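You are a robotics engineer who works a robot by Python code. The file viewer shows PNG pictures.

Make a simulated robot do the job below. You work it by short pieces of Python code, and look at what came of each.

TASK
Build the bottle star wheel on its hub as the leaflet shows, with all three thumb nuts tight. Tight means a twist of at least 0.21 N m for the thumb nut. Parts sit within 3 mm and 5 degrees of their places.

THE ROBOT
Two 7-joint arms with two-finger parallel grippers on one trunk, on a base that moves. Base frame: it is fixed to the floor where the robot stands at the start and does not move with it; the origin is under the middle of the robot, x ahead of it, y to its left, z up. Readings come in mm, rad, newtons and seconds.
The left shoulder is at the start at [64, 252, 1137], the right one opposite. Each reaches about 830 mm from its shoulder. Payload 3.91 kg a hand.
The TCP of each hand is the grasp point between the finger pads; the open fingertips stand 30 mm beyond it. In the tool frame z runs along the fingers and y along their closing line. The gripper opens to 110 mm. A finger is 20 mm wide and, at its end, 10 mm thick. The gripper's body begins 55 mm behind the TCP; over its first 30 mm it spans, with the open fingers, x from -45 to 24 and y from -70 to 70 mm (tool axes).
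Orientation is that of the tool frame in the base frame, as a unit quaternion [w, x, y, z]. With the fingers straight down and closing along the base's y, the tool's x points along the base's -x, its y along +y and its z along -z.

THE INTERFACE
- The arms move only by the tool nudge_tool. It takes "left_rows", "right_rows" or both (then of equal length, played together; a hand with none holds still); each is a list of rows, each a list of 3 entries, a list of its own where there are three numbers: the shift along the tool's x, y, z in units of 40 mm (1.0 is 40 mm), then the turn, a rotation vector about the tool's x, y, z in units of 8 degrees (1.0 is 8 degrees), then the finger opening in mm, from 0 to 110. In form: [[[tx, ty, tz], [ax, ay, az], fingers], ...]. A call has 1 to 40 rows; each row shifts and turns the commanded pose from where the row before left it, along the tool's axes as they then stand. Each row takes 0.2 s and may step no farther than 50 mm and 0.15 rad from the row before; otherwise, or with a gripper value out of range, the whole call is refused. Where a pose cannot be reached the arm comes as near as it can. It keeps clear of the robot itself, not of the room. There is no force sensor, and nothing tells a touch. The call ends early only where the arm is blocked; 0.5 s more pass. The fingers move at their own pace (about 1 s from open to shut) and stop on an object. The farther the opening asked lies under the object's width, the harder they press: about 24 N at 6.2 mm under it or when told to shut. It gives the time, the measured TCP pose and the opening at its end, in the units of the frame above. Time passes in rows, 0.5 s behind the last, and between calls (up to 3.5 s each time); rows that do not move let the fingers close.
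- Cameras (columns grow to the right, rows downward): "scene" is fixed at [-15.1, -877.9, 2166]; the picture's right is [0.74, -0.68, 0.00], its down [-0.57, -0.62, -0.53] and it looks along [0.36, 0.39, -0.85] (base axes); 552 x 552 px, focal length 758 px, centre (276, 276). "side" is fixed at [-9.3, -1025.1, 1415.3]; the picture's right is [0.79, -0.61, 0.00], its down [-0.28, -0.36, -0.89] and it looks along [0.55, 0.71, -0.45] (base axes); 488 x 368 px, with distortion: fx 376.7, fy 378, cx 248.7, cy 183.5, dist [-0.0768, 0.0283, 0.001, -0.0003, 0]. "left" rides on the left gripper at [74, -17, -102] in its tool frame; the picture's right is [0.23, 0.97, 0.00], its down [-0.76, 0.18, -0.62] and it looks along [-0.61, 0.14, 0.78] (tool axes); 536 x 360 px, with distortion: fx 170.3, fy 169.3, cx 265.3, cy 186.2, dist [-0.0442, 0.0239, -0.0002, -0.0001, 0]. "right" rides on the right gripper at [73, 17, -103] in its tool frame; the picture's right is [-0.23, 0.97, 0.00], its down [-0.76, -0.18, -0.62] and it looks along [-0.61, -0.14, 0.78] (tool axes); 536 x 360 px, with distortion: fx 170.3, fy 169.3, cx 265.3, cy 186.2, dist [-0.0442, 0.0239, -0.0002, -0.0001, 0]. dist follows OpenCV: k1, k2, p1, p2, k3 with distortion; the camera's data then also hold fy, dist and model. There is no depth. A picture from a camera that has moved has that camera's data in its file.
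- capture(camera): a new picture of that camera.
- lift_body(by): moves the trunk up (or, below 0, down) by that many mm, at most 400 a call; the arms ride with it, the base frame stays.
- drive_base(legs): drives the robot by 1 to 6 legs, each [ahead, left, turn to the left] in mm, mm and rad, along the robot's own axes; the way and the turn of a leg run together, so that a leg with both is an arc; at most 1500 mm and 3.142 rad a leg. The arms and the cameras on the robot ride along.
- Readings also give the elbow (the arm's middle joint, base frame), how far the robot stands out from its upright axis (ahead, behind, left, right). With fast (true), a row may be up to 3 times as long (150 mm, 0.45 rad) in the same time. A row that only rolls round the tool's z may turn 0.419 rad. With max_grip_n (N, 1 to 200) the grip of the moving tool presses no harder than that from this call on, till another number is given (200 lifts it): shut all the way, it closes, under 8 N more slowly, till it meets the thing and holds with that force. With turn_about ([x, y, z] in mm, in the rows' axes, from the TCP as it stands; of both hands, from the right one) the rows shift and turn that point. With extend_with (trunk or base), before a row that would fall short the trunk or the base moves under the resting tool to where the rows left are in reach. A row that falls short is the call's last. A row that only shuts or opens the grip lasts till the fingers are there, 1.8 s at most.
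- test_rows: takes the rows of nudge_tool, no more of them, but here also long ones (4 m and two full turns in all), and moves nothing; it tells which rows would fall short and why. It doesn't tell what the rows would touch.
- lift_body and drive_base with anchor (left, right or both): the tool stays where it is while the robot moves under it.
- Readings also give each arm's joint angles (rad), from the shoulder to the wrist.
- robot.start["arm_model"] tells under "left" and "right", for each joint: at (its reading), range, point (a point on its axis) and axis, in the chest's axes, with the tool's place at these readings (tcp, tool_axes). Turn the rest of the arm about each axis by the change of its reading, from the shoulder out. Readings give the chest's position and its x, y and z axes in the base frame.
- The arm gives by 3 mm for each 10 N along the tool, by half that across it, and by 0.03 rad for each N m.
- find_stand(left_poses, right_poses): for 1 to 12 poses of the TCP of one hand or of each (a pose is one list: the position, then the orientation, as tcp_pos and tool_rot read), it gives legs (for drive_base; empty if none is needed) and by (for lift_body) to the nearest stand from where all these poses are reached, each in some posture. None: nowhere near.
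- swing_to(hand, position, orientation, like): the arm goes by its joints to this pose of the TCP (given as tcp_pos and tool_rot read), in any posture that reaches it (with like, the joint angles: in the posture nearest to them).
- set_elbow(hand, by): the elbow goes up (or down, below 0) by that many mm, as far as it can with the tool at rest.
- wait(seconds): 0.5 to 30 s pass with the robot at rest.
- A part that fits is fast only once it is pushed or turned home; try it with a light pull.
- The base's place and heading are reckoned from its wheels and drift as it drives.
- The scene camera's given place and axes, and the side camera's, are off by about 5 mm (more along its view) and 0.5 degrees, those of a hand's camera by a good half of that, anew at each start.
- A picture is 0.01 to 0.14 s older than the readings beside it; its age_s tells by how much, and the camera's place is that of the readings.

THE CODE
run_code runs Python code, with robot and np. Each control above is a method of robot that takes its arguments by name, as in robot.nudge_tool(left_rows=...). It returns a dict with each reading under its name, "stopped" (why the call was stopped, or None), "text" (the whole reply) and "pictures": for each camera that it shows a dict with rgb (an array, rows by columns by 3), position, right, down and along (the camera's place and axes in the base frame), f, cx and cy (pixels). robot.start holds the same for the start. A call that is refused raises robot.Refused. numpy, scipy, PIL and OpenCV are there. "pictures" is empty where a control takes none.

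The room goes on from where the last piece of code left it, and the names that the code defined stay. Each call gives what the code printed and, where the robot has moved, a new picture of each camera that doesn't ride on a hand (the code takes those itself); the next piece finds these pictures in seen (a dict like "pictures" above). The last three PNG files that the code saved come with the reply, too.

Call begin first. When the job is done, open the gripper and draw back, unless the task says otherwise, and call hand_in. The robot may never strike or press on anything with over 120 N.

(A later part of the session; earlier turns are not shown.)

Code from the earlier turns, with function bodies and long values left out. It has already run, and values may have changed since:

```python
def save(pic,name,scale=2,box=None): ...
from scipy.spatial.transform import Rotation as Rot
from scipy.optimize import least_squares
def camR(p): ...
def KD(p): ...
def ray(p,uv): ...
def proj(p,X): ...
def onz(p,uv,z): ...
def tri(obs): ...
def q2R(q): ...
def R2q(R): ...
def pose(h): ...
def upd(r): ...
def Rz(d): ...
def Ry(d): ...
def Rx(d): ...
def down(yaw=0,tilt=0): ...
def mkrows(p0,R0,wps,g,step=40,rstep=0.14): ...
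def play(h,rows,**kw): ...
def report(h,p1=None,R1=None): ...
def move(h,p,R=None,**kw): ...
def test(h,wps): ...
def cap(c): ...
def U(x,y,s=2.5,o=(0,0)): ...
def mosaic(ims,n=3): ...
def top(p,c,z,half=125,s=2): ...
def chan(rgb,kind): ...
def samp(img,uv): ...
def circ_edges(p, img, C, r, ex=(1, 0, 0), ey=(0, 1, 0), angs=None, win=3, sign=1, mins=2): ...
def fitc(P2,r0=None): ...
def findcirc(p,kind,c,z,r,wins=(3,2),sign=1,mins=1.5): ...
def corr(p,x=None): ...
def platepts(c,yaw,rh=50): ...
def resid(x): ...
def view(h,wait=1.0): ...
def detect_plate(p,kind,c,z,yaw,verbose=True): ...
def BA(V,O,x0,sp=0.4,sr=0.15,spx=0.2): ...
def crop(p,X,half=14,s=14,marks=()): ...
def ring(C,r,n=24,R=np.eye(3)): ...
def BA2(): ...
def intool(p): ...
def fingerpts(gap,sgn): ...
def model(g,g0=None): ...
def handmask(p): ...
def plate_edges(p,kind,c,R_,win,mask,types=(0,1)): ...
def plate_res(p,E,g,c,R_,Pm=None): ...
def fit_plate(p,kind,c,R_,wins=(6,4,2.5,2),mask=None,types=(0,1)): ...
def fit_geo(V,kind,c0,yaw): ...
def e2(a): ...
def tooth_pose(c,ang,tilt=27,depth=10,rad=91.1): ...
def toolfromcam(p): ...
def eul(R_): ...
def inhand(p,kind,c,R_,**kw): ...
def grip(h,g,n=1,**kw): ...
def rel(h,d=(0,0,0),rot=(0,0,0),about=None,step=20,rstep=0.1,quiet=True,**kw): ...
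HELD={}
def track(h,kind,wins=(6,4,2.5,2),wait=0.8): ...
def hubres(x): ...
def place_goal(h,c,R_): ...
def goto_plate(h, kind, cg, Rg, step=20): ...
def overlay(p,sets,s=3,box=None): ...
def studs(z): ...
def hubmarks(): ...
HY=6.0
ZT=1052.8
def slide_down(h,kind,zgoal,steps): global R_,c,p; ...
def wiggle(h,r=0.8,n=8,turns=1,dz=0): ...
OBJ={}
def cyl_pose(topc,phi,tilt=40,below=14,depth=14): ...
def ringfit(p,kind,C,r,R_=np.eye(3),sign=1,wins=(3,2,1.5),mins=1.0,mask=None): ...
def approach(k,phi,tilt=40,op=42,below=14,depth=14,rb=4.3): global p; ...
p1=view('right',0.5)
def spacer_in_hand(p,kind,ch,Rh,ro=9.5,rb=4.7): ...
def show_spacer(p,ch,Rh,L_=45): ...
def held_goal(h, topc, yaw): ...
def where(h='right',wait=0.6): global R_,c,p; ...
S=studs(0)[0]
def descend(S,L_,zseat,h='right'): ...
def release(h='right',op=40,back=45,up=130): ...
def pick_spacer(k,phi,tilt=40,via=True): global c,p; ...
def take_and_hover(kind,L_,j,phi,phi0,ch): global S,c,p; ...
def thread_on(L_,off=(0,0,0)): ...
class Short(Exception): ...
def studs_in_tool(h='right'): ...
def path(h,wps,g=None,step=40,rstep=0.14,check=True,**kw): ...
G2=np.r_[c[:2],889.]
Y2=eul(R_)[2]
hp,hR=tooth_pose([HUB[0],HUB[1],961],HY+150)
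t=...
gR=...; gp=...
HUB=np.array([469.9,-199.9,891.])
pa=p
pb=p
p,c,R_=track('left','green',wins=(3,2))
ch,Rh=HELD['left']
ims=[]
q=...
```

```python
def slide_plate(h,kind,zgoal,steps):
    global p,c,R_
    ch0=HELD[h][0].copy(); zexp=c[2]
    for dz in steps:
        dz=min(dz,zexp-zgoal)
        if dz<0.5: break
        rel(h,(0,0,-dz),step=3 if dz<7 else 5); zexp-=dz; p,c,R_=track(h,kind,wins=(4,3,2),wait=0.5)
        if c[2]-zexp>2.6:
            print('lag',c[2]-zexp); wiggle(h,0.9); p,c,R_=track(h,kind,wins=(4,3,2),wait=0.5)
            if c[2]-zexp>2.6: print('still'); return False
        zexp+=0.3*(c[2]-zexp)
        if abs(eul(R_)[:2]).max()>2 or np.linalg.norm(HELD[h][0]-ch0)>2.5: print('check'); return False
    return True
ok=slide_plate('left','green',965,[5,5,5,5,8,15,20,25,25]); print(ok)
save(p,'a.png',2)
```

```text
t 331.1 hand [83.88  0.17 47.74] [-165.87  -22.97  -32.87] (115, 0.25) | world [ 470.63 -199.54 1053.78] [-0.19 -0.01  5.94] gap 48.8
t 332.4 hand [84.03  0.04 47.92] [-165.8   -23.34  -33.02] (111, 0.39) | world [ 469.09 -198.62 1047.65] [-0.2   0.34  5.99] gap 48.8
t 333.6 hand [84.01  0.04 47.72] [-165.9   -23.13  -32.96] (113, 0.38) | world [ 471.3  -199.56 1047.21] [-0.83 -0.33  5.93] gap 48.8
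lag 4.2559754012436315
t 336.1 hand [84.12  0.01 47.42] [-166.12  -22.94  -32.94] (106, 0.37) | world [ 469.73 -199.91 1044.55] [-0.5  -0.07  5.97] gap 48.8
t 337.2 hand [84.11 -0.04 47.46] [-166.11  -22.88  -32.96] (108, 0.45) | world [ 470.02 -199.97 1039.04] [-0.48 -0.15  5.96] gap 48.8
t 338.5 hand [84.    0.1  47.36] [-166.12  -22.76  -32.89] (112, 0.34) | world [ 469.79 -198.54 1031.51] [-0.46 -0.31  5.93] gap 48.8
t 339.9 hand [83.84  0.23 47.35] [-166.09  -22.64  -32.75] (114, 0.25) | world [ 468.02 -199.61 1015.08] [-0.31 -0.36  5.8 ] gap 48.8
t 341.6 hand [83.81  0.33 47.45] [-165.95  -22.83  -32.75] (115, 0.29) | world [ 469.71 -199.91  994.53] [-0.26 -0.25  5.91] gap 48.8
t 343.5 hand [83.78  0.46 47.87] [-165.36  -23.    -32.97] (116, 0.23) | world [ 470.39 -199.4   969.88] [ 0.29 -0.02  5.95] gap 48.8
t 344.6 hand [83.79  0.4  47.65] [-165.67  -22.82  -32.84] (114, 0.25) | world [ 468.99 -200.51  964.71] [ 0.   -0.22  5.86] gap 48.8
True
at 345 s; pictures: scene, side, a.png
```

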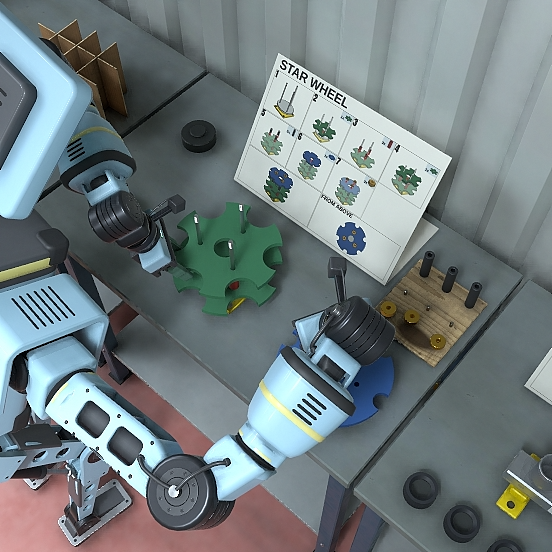

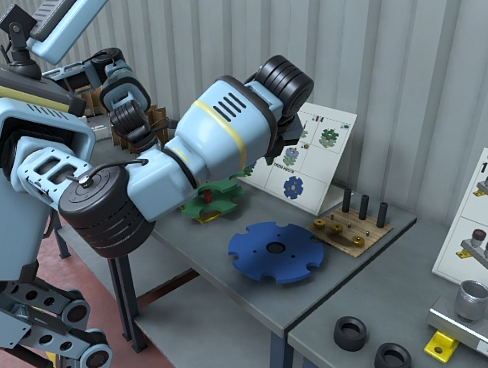

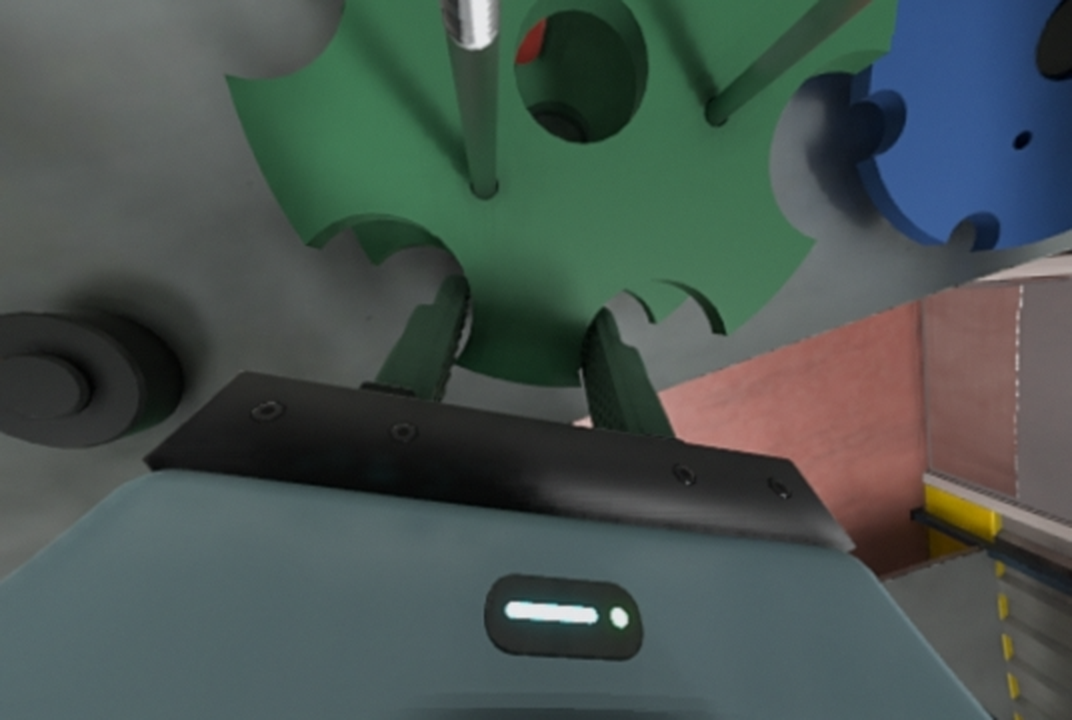

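```python
for dz in (2.5,2.5):
    rel('left',(0,0,-dz),step=2); p,c,R_=track('left','green',wins=(3,2))
if c[2]<961.5 or True:
    grip('left',70); p,c,R_=track('left','green',wins=(3,2))
    tp,tR=pose('left')
    rel('left',-40*tR[:,2],step=10); p=view('left'); f=fit_plate(corr(p),'green',c,R_); print(f[0],eul(f[1]),f[2])
    tp,tR=pose('left')
    path('left',[(tp+[0,15,120],tR),((420,40,1130),down(110,27)),((430,110,1120),down(96,27))],step=25)
```

```text
t 346.0 hand [83.77  0.41 47.79] [-165.53  -22.94  -32.91] (115, 0.22) | world [ 469.9  -200.03  963.  ] [ 0.07 -0.07  6.01] gap 48.8
t 347.5 hand [83.71  0.41 47.99] [-165.37  -23.19  -32.94] (117, 0.25) | world [ 469.3  -201.23  959.22] [0.22 0.15 5.96] gap 48.8
gap 69.8
t 348.9 hand [81.93  0.72 50.17] [-166.24  -22.41  -32.53] (130, 0.26) | world [ 468.44 -199.4   956.21] [-0.41 -0.72  5.68] gap 69.8
[ 469.14 -199.85  956.93] [-0.15 -0.62  5.75] (134, 0.2)
left tcp [ 428.8  111.3 1121. ] gap 69.8 q [ 2.18  0.76 -1.24  2.01 -1.21  1.45 -0.15] err [-1.2  1.3  1. ] rot [-0.1  -0.08  0.27]
at 355 s; pictures: scene, side
```

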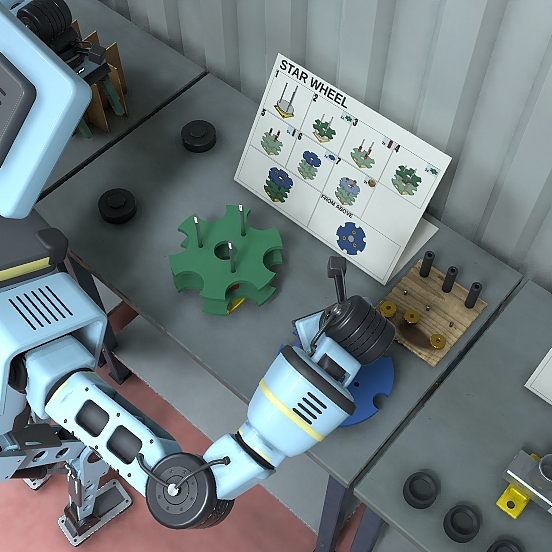

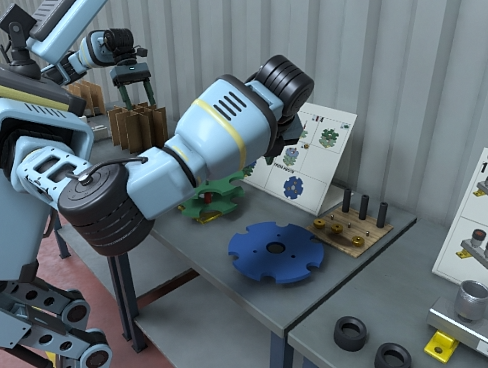

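```python
LE=np.array([689.6,-431.5,862.])+np.linspace(0,1,80)[:,None]*np.array([145.4,15,258.])
LEAF=np.concatenate([LE+e2(95.8)*d for d in np.arange(0,120,4.)])
def hand_boxes(gap,h='right'):
    g=gap/2; cy=17 if h=='right' else -17
    return [(-10,10,g,g+10,0,30),(-10,10,-g-10,-g,0,30),(-11,11,g,g+18,-55,0),(-11,11,-g-18,-g,-55,0),(-25,25,-max(58,g+15),max(58,g+15),-100,-55),(-47,-20,-30,30,-100,-55),(-40,40,-45,45,-230,-100),(55,100,cy-20,cy+20,-135,-90)]
def clearance(tp,tR,gap,pts,h='right'):
    X=(pts-tp)@tR; out=[]
    for b in hand_boxes(gap,h):
        lo=np.array(b[0::2]);hi=np.array(b[1::2]); out.append(np.linalg.norm(np.maximum(np.maximum(lo-X,X-hi),0),axis=1).min())
    return np.array(out)
STUDPTS=lambda js=(0,1,2): np.concatenate([[studs(z)[j] for z in np.arange(950,1054,3.)] for j in js])
for k,phi,tilt in [('k0',180,40),('k0',195,40),('k0',205,42),('k1',180,40),('k1',170,42),('k2',158,45),('k2',158,50),('k2',150,55)]:
    a,b=cyl_pose(OBJ[k],phi,tilt); print(k,phi,tilt,clearance(a,b,34,LEAF).round(0),clearance(a+[0,0,42],b,34,LEAF).min().round(0),end=' ')
    test('right',[((630,-500,1040),b),(a+[0,0,42],b),(a,b)])
for j,phi,tilt in [(1,205,40),(1,212,40),(1,220,40),(1,212,42),(2,235,42),(0,295,50),(0,305,50)]:
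    a,b=cyl_pose(studs(1029)[j],phi,tilt); print(j,phi,tilt,clearance(a,b,40,STUDPTS([i for i in range(3) if i!=j])).round(0),end=' ')
    test('right',[(a+[0,0,125],b),(a+[0,0,60],b),(a,b)])
```

```text
k0 180 40 [60. 25. 56.  4. 16. 34. 54. 49.] 6.0 every row is in reach
k0 195 40 [65. 24. 62. 10. 27. 46. 64. 47.] 8.0 every row is in reach
k0 205 42 [66. 25. 64. 13. 35. 55. 73. 51.] 11.0 every row is in reach
k1 180 40 [113.  71. 110.  58.  40.  69.  72.  98.] 51.0 every row is in reach
k1 170 42 [109.  71. 103.  52.  32.  58.  63.  97.] 44.0 every row is in reach
k2 158 45 [158. 123. 143.  94.  66.  88.  81. 139.] 73.0 every row is in reach
k2 158 50 [158. 123. 141.  92.  64.  86.  79. 136.] 72.0 every row is in reach
k2 150 55 [154. 124. 131.  85.  51.  71.  60. 127.] 61.0 every row is in reach
1 205 40 [ 53.  94.  44. 102.  33.  61.  77.  90.] every row is in reach
1 212 40 [52. 97. 40. 98. 26. 53. 70. 89.] every row is in reach
1 220 40 [52. 97. 34. 92. 17. 43. 61. 89.] every row is in reach
1 212 42 [52. 97. 40. 98. 26. 53. 69. 88.] every row is in reach
2 235 42 [ 64.  54.  83.  69.  98. 129. 135. 131.] every row is in reach
0 295 50 [ 90.  54. 103.  47.  42.  74.  87. 113.] every row is in reach
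0 305 50 [ 85.  57. 101.  49.  53.  86.  98. 118.] every row is in reach
at 355 s; pictures: scene, side
```

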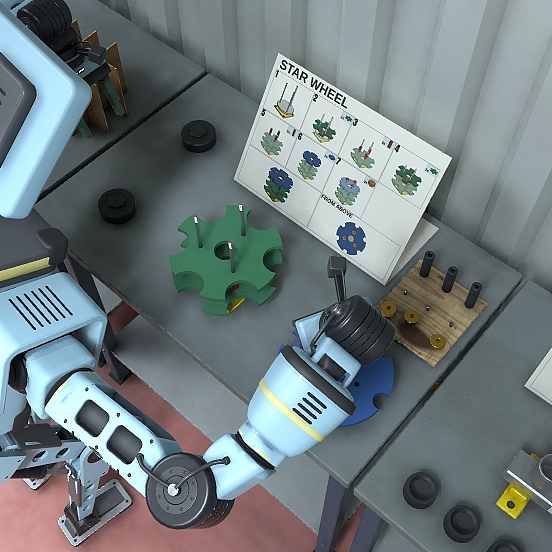

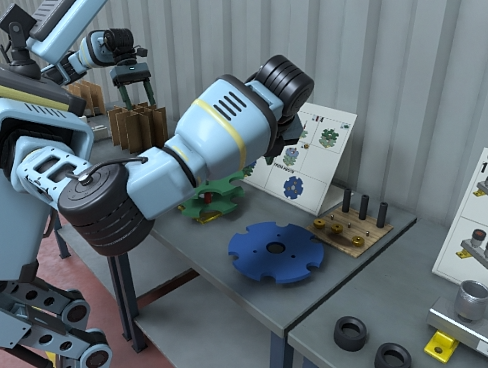

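```python
def pick_black(k,phi,tilt,op=38,via=()):
    global p,c
    gp,gR=cyl_pose(OBJ[k],phi,tilt,below=20)
    path('right',list(via)+[(gp+70*e2(phi)+[0,0,70],gR),(gp+20*e2(phi)+[0,0,35],gR)],g=op); p=view('right')
    f=ringfit(corr(p),'gray',OBJ[k],4.5,mins=0.6); print('top',f,OBJ[k])
    if f and np.linalg.norm(f[0]-OBJ[k])<3.5: OBJ[k]=0.5*(OBJ[k]+f[0])
    gp,gR=cyl_pose(OBJ[k],phi,tilt,below=20); tp,tR=toolfromcam(p)
    rel('right',gp-tp,np.degrees(Rot.from_matrix(gR@tR.T).as_rotvec()),step=10); p=view('right')
    tp,tR=toolfromcam(p); ch=tR.T@(OBJ[k]-tp); r_=black_in_hand(p,ch,tR.T); print('before grip',r_,ch)
    HELD['right']=(ch,tR.T); return r_
def black_in_hand(p,ch,Rh):
    q=intool(p); f=p['rgb'].astype(np.float32); n=Rh[:,2]; o=np.array(q['position']); C=ch.copy()
    lum=np.log(f.mean(2)+8)*40; sat=(f.max(2)-f.min(2))/(f.mean(2)+10)*100
    for w_ in (2.5,1.6,1.2):
        Ps=[]
        for img,r,sg in ((sat,9.4,1),(lum,4.5,1)):
            uv,_,st=circ_edges(q,img,C,r,Rh[:,0],Rh[:,1],win=w_,sign=sg,mins=2.5)
            d=ray(q,uv) if len(uv) else np.zeros((0,3)); Ps.append((o+d*(((C-o)@n)/(d@n))[:,None]-C)@Rh[:,:2])
        s=least_squares(lambda x:np.r_[np.linalg.norm(Ps[0]-x[:2],axis=1)-x[2],np.linalg.norm(Ps[1]-x[:2],axis=1)-x[3],0.5*(x[2]-9.4),0.5*(x[3]-4.5)],[0,0,9.4,4.5],loss='cauchy',f_scale=0.25)
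        C=C+Rh[:,:2]@s.x[:2]
    return C,s.x[2:],[len(a) for a in Ps],np.median(abs(s.fun))
def show_spacer(p,ch,Rh,L_=45,gain=1.6):
    q=intool(p); q['rgb']=np.clip(q['rgb']*gain,0,255).astype(np.uint8)
    return crop(q,ch,half=25,s=14,marks=[(ring(ch,4.5,R=Rh),(255,255,0)),(ring(ch,9.4,R=Rh),(255,255,0)),(ring(ch-L_*Rh[:,2],9.4,R=Rh),(0,255,255))])
r_=pick_black('k1',175,42,via=[((560,-520,1080),down(200,40))])
save(show_spacer(p,r_[0],HELD['right'][1],72),'a.png',1); save(p,'b.png',2)
```

```text
right tcp [ 742.5 -520.9  959.5] gap 37.8 q [-0.86  2.38  0.83  0.83 -1.06  0.55  0.03] err [-0.04 -3.42  0.6 ] rot [ 0.01  0.01 -0.15]
top (array([ 774.31, -520.14,  933.5 ]), np.float64(4.45), np.float64(0.17), 36) [ 771.8  -520.04  933.5 ]
before grip (array([14.29,  0.15,  0.94]), array([8.84, 4.34]), [32, 36], np.float64(0.13663590362554734)) [13.7   0.19  0.41]
at 361 s; pictures: scene, side, a.png, b.png
```

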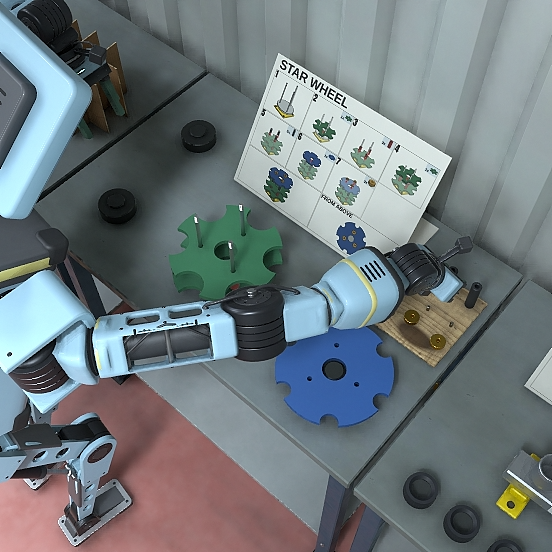

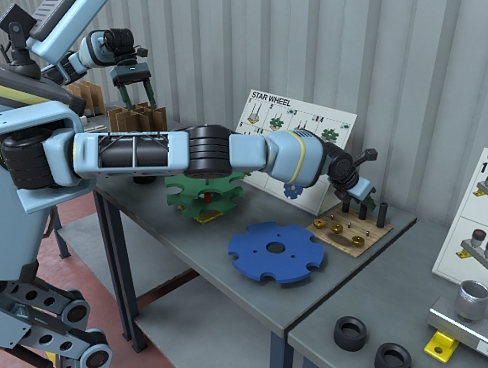

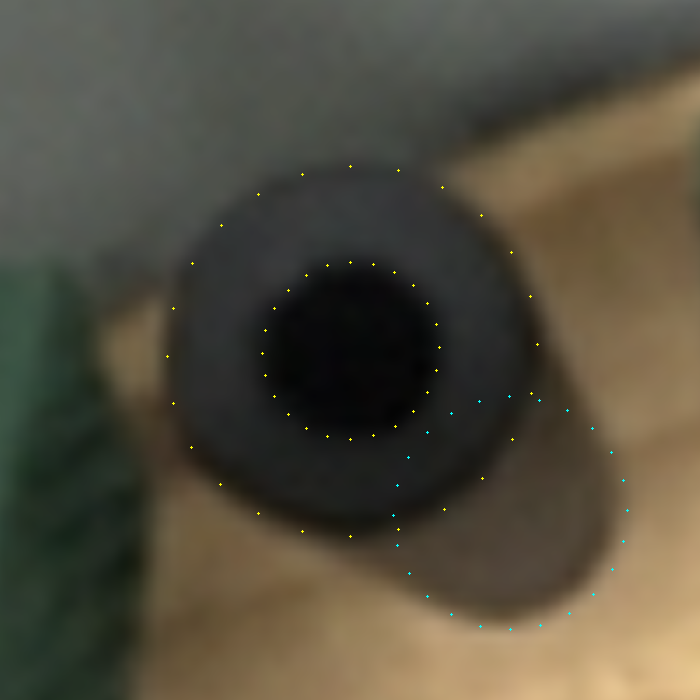

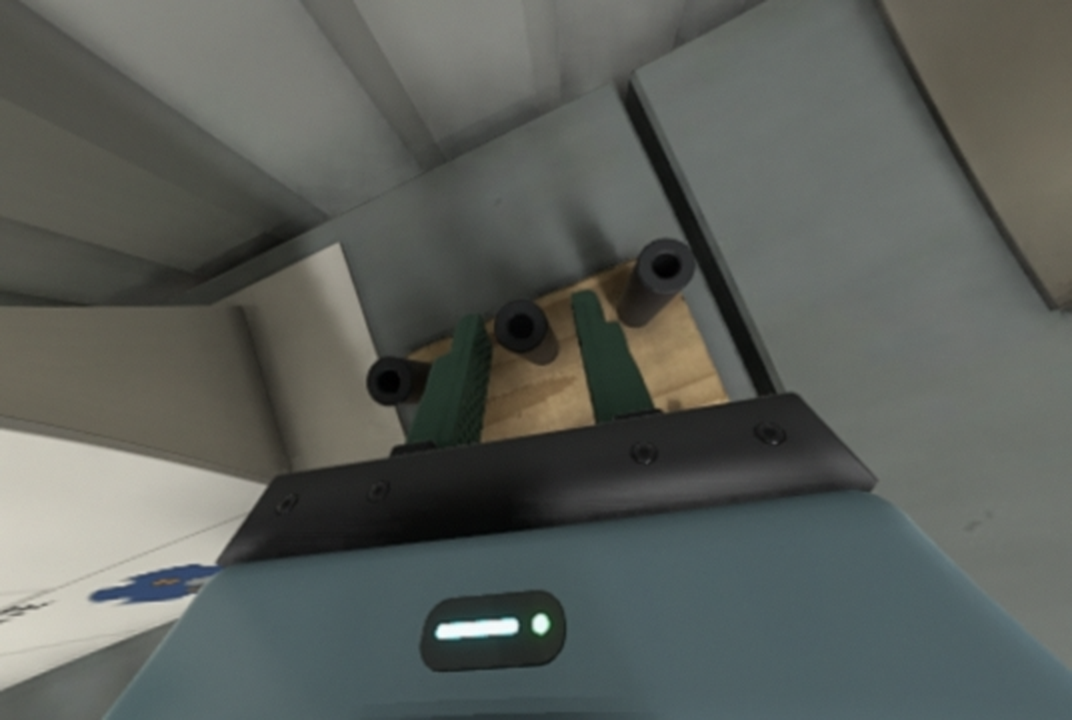

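```python
def take_black(j,phi,phi0,ch):
    global p,c,S,p1
    L_=72
    grip('right',26); grip('right',0)
    p1=view('right',0.5); Rh=toolfromcam(p1)[1].T
    z=Rh[:,2].copy(); z[1]=0; z/=np.linalg.norm(z); dR=Rot.align_vectors([z],[Rh[:,2]])[0].as_matrix(); Rh=dR@Rh
    rel('right',(0,0,30),step=6); rel('right',55*e2(phi0)+[0,0,70])
    HELD['right']=(ch,Rh); S=studs(0)[j]
    a,b=held_goal('right',studs(ZT+L_+9)[j],phi-phi0)
    zt=a[2]+20
    path('right',[((600,-480,zt-10),Rz(0.3*(phi-phi0))@pose('right')[1]),((a[0]+(10 if j==0 else 0),min(a[1],-200)-100,zt),Rz(-0.2*(phi-phi0))@b),((a[0],a[1],zt),b),(a,b)])
    p=view('right'); r_=black_in_hand(p,ch,Rh); print(r_); HELD['right']=(r_[0],Rh)
    where(wait=0); print('stud',S)
    save(np.hstack([show_spacer(p1,r_[0],Rh,L_),show_spacer(p,r_[0],Rh,L_)]),'a.png',1); save(overlay(corr(p),hubmarks()[:3],4,(100,20,430,240)),'b.png',1)
take_black(1,214,175,r_[0])
```

```text
gap 25.7
gap 18.3
right tcp [ 430.  -166.5 1124.6] gap 18.6 q [ 0.02  2.21  0.82  2.39 -1.54  0.75  0.84] err [-1.09 -0.89 -0.33] rot [-0.11 -0.21  0.21]
(array([14.3 ,  0.61,  0.95]), array([8.76, 4.34]), [31, 36], np.float64(0.18230419701638034))
t 370.5 held [ 440.62 -160.95 1135.1 ] (by tcp [ 439.53 -160.45 1133.58]) tilt [-0.37  0.05]
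stud [ 440.51 -159.45    0.  ]
at 370 s; pictures: scene, side, a.png, b.png
```

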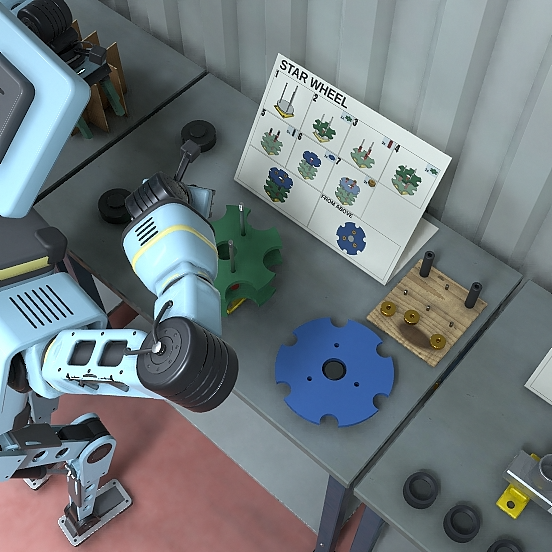

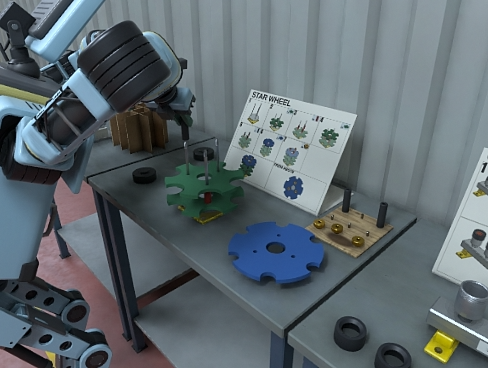

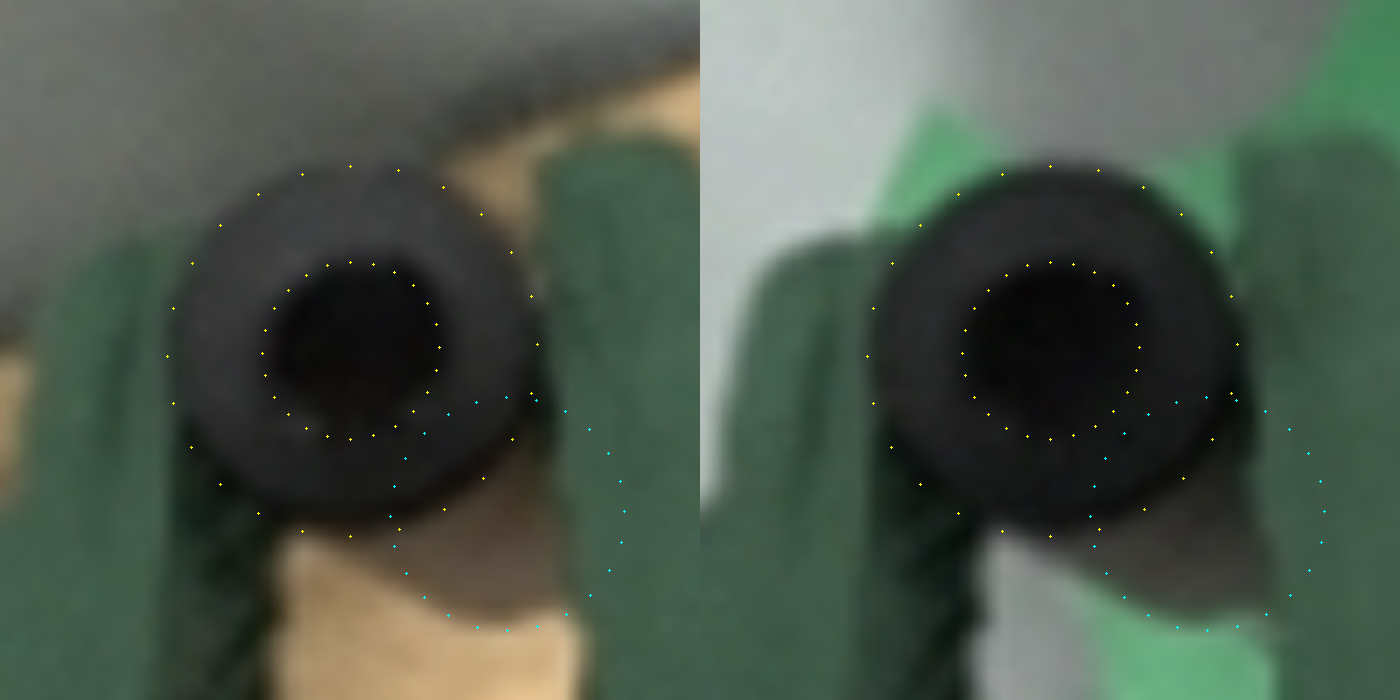

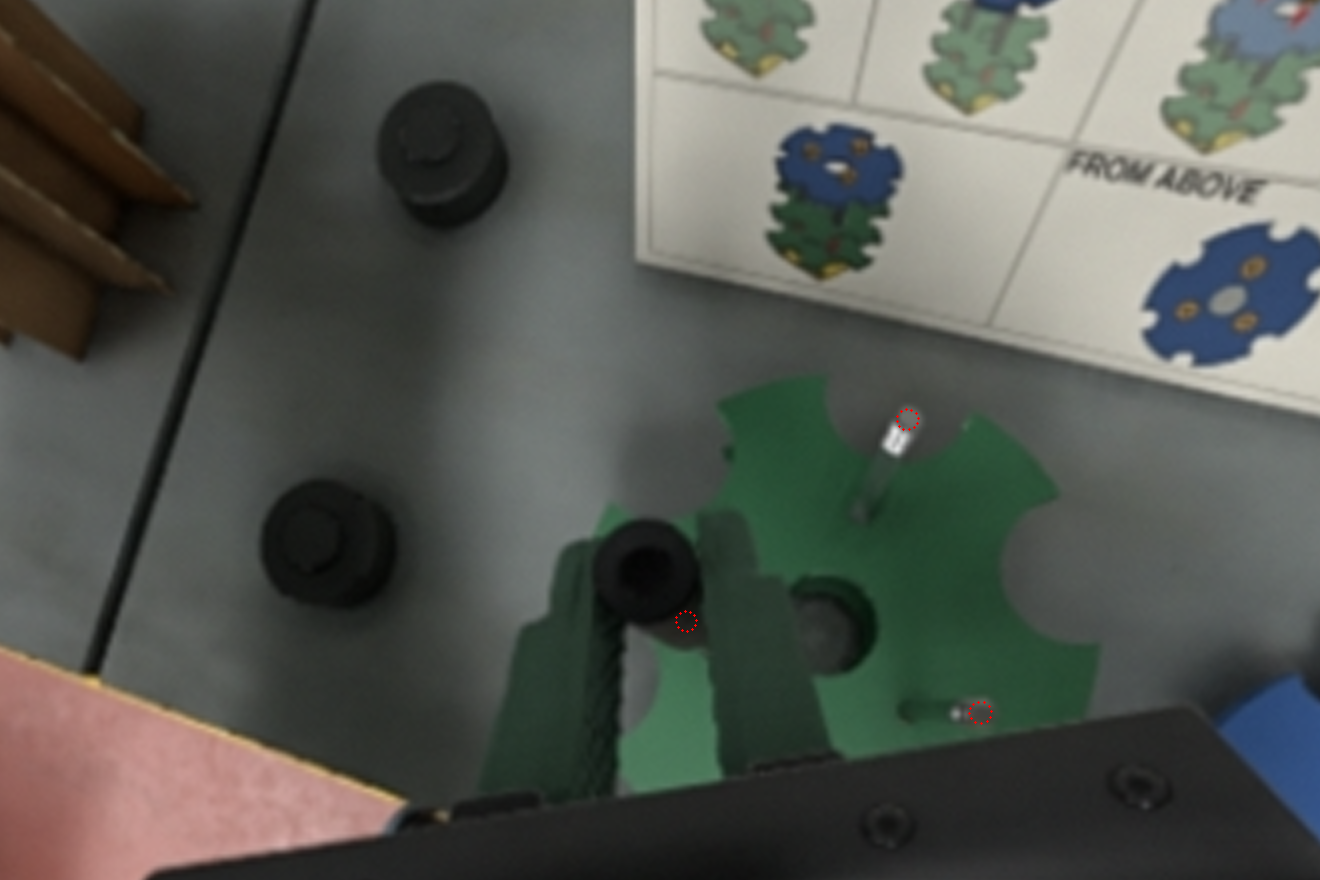

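```python
def level():
    z=R_[:,2]; rv=np.degrees(np.cross(z,[0,0,1.])); rel('right',(0,0,0),0.8*rv,about=c); where()
level()
ok=thread_on(72)
if ok: ok=descend(S,72,957)
print(ok); report('right'); save(p,'a.png',2)
```

```text
t 371.4 held [ 441.24 -160.96 1134.46] (by tcp [ 439.69 -160.73 1133.56]) tilt [ 0.2 -0. ]
t 372.6 held [ 440.34 -158.82 1127.22] (by tcp [ 440.39 -159.13 1127.36]) tilt [0.16 0.06]
t 374.1 held [ 441.38 -159.62 1120.63] (by tcp [ 439.51 -158.8  1121.03]) tilt [0.1  0.22]
t 375.2 held [ 441.18 -160.32 1116.83] (by tcp [ 440.99 -158.98 1116.53]) tilt [0.1  0.21]
t 376.4 held [ 440.13 -158.12 1113.06] (by tcp [ 440.2  -159.19 1111.82]) tilt [0.   0.11]
t 377.6 held [ 440.53 -158.86 1108.42] (by tcp [ 439.28 -159.19 1106.25]) tilt [0.26 0.12]
t 379.0 held [ 441.31 -158.29 1102.23] (by tcp [ 440.17 -159.6  1101.07]) tilt [0.16 0.05]
t 380.1 held [ 440.85 -159.8  1096.69] (by tcp [ 439.87 -160.6  1096.87]) tilt [ 0.2  -0.06]
t 381.6 held [ 441.85 -160.12 1084.28] (by tcp [ 440.97 -160.4  1083.47]) tilt [ 0.18 -0.05]
t 383.0 held [ 441.2  -160.32 1072.77] (by tcp [ 438.87 -160.7  1070.77]) tilt [0.24 0.01]
t 384.9 held [ 440.05 -159.72 1047.31] (by tcp [ 439.67 -161.1  1046.97]) tilt [0.18 0.09]
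t 386.3 held [ 440.74 -159.11 1033.23] (by tcp [ 440.09 -159.1  1031.34]) tilt [0.27 0.1 ]
t 387.5 held [ 441.21 -160.55 1029.7 ] (by tcp [ 440.08 -159.42 1029.48]) tilt [ 0.21 -0.09]
True
right tcp [ 430.4 -165.2 1020.6] gap 18.6 q [-0.27  2.21  0.73  2.49 -2.11  0.7   1.2 ]
at 387 s; pictures: scene, side, a.png
```

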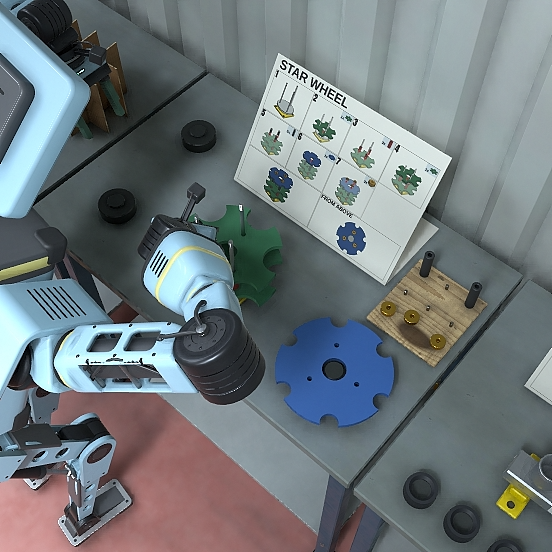

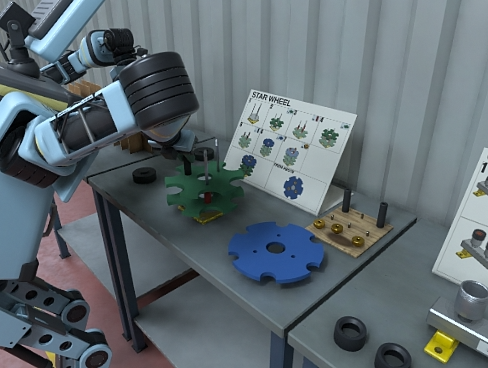

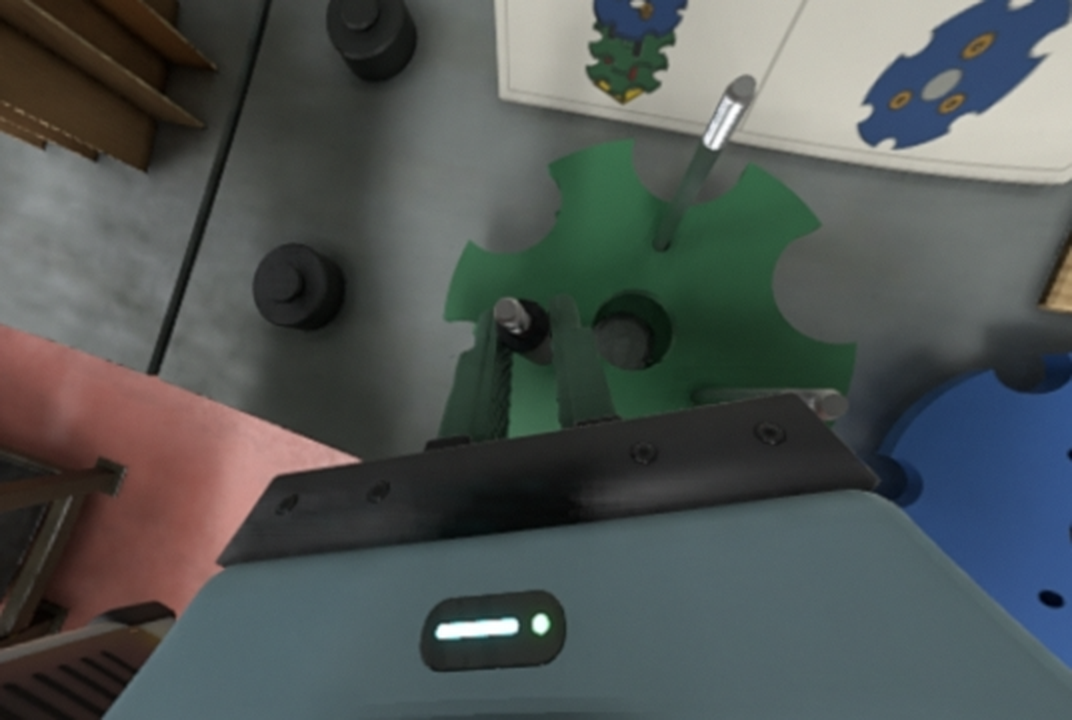

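```python
def release_up(op=38,up=115):
    grip('right',op); rel('right',(0,0,up),step=15); report('right'); assert pose('right')[0][2]>1110
release_up()
r_=pick_black('k2',158,47,via=[((460,-330,1135),down(215,40)),((580,-500,1080),down(185,44))])
save(show_spacer(p,r_[0],HELD['right'][1],72),'c.png',1)
if abs(r_[0][1])<2.5 and r_[3]<0.3 and sum(r_[2])>30: take_black(0,295,158,r_[0])
```

```text
gap 37.5
right tcp [ 430.8 -165.8 1134.9] gap 37.5 q [ 0.04  2.22  0.82  2.37 -1.48  0.76  0.81]
right tcp [ 749.2 -562.4  956.8] gap 37.5 q [-0.92  2.43  0.78  0.74 -1.36  0.49  0.54] err [-1.14 -0.65 -1.25] rot [0.21 0.15 0.2 ]
top (array([ 778.85, -572.77,  933.5 ]), np.float64(4.32), np.float64(0.14), 36) [ 778.38 -573.08  933.5 ]
before grip (array([15.64, -0.41,  0.79]), array([9.09, 4.1 ]), [29, 36], np.float64(0.10654174570854424)) [15.73 -1.28  0.89]
gap 25.6
gap 18.0
right tcp [ 523.5 -206.8 1123.1] gap 17.9 q [-0.66  2.37  1.18  1.35 -0.43  1.51 -1.5 ] err [-1.18 -2.11  0.23] rot [0.16 0.19 0.07]
(array([15.75,  0.77,  0.91]), array([9.  , 4.11]), [36, 36], np.float64(0.1062043925922942))
t 407.3 held [ 519.73 -195.4  1134.94] (by tcp [ 519.59 -195.88 1134.09]) tilt [ 0.04 -0.03]
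stud [ 519.63 -194.67    0.  ]
at 407 s; pictures: scene, side, c.png, a.png, b.png
```

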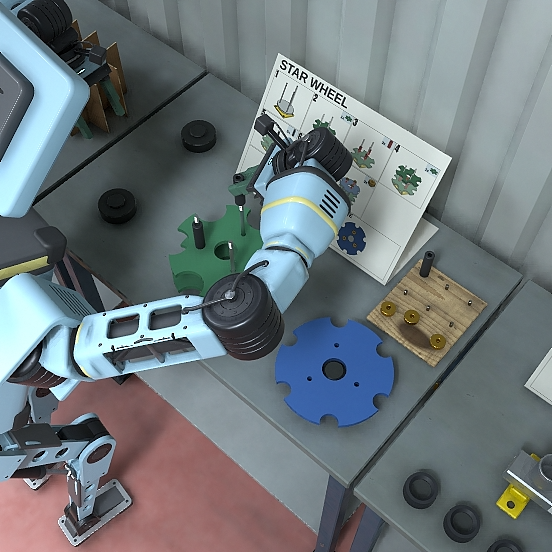

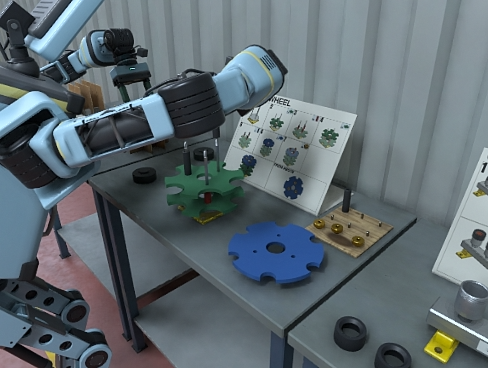

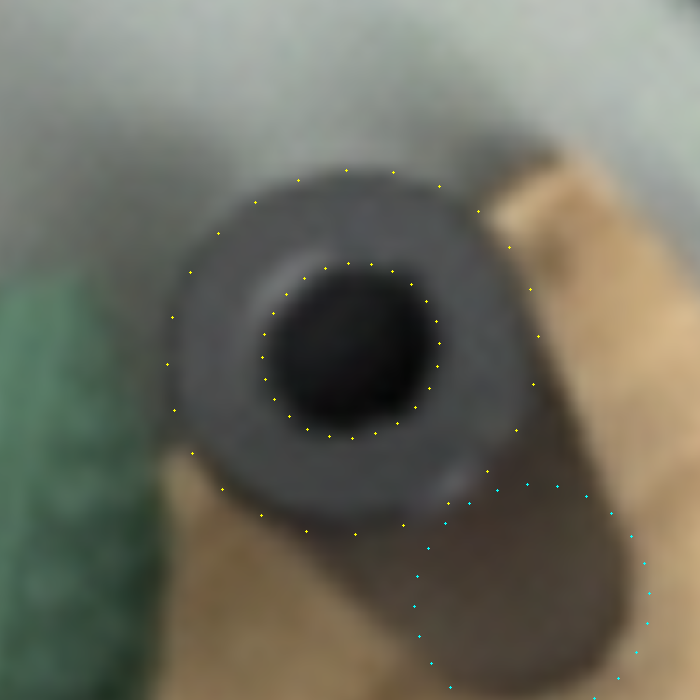

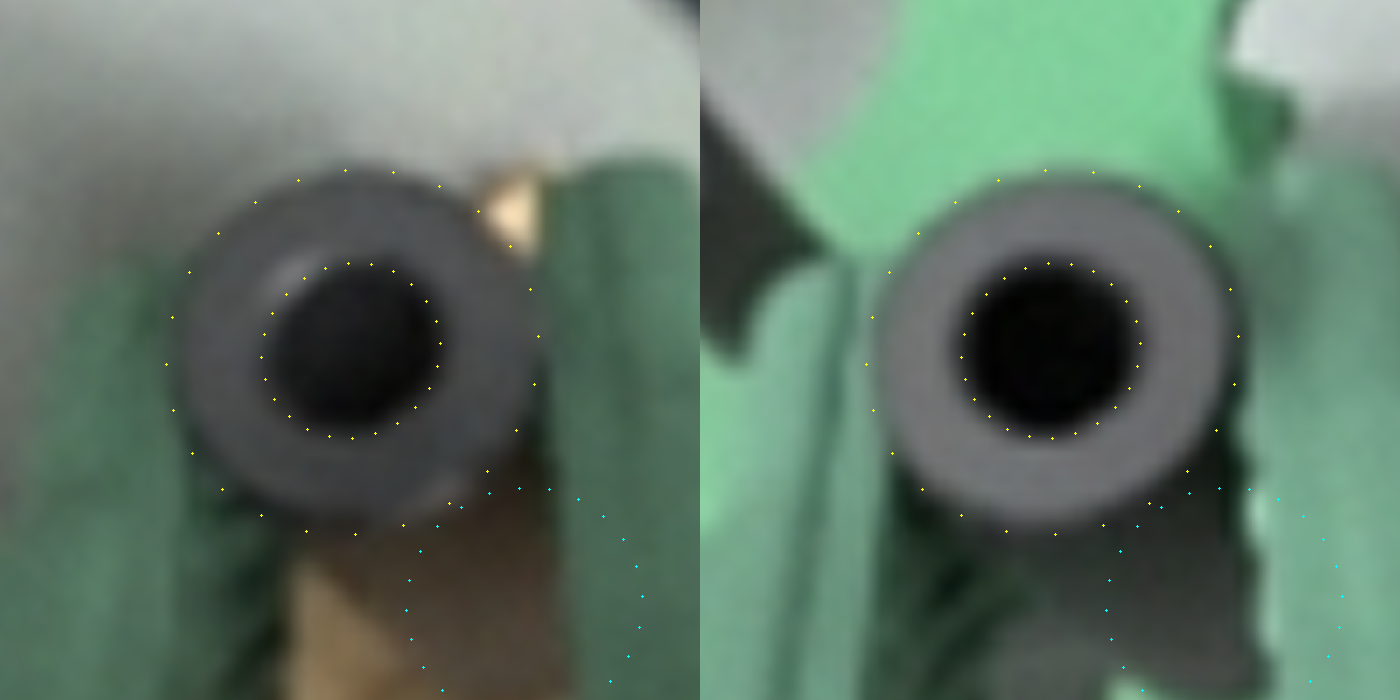

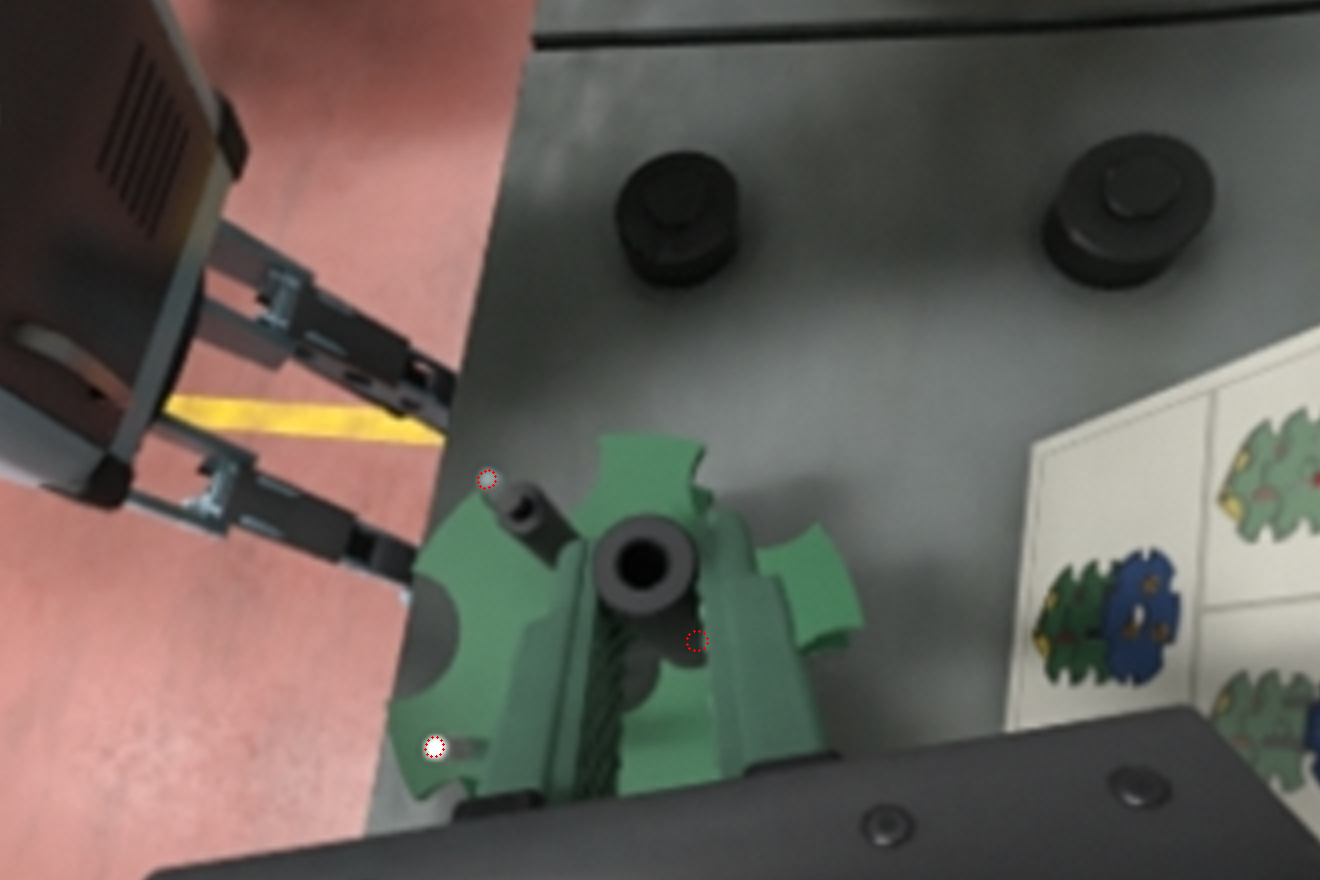

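```python
ok=thread_on(72)
if ok: ok=descend(S,72,956)
print(ok); report('right'); save(p,'a.png',2)
```

```text
t 408.3 held [ 519.28 -194.11 1129.79] (by tcp [ 518.31 -194.65 1128.33]) tilt [-0.2  -0.11]
right tcp [ 523.1 -205.4 1118.5] gap 17.9 q [-0.67  2.36  1.18  1.36 -0.43  1.49 -1.52] err [0.38 0.1  9.15] rot [ 0.66 -0.12 -0.02]
time: 409.5
left_tcp_pos: [429.0, 110.8, 1121.0]
left_tool_rot: [0.155, 0.724, -0.649, 0.175]
left_finger_gap: 69.8
left_joint angles: [2.168, 0.766, -1.246, 2.012, -1.223, 1.435, -0.152]
left_elbow: [316.8, 465.7, 1181.9]
right_tcp_pos: [523.1, -205.4, 1118.5]
right_tool_rot: [-0.338, 0.492, 0.771, 0.222]
right_finger_gap: 17.9
right_joint angles: [-0.67, 2.361, 1.18, 1.358, -0.426, 1.494, -1.518]
right_elbow: [300.5, -465.8, 1236.9]
right joints allow a turn about the tool's z of: [4.712, -1.745]
trunk travel left (down, up): [-401.0, 114.0]
robot x, y, heading: [-3.2, 5.4, 0.008]
stands out: [636.0, 291.0, 535.0, 541.0]
chest position: [42.5, 3.0, 1148.5]
chest axes: [[0.8948, 0.0043, -0.4465], [-0.0049, 1.0, -0.0003], [0.4465, 0.0025, 0.8948]]
Traceback (most recent call last):
  File "code35", line 6, in thread_on
    rel('right',(*(0.5*(T-c)[:2]),-(c[2]-L_-ZT+3.5)),step=2); where()
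    ~~~^^^^^^^^^^^^^^^^^^^^^^^^^^^^^^^^^^^^^^^^^^^^^^^^^^^^^
  File "code18", line 7, in rel
    return path(h,[(a+dR@(p0-a)+np.array(d),dR@R0)],step=step,rstep=rstep,quiet=quiet,**kw)
  File "code40", line 9, in path
    return _path(h,wps,g=g,step=step,rstep=rstep,**kw)
  File "code37", line 16, in path
    report(h,*wps[-1]); print(r['text']); raise Short()
                                          ^^^^^^^^^^^^^
Short
at 410 s; pictures: scene, side
```

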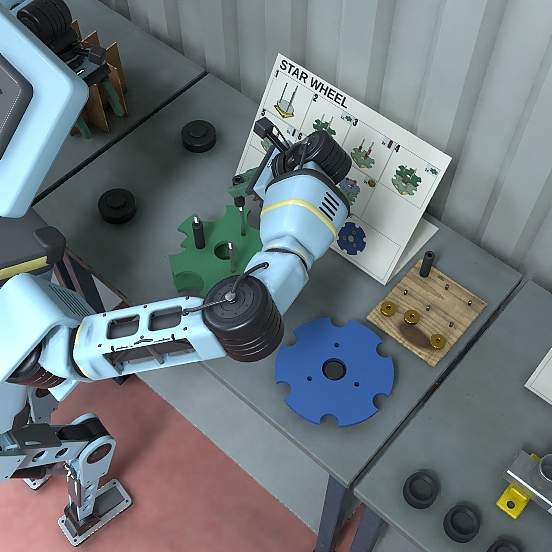

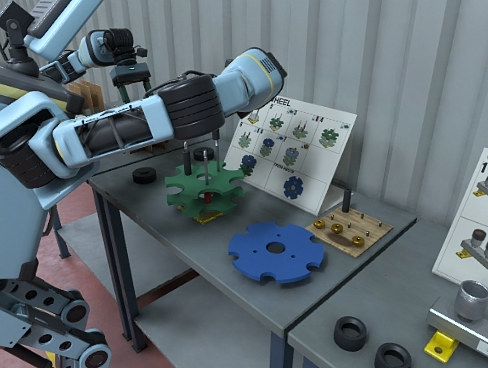

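```python
where(); pA=p
rel('right',(0,0,5),step=3,tol=12); where()
rel('right',(0,0,5),step=3,tol=12); where()
rel('right',(0,0,4),step=3,tol=12); where()
w=[((470,20,1090),down(100,60)),((500,-30,1050),down(100,80))]
test('left',w)
save(np.hstack([show_spacer(pA,*HELD['right'],72),show_spacer(p,*HELD['right'],72)]),'a.png',1)
save(cap('side'),'b.png',10,(175,100,255,190))
```

```text
t 410.1 held [ 519.04 -194.11 1128.35] (by tcp [ 519.11 -194.99 1129.46]) tilt [-0.78 -0.46]
t 411.4 held [ 519.2  -193.1  1130.26] (by tcp [ 519.13 -194.41 1129.49]) tilt [-0.31 -0.21]
t 412.7 held [ 519.28 -193.22 1129.07] (by tcp [ 520.29 -194.36 1129.17]) tilt [ 0.   -0.08]
t 414.0 held [ 520.61 -192.81 1133.76] (by tcp [ 519.99 -193.76 1134.57]) tilt [-0.06 -0.07]
every row is in reach
at 414 s; pictures: scene, side, a.png, b.png
```

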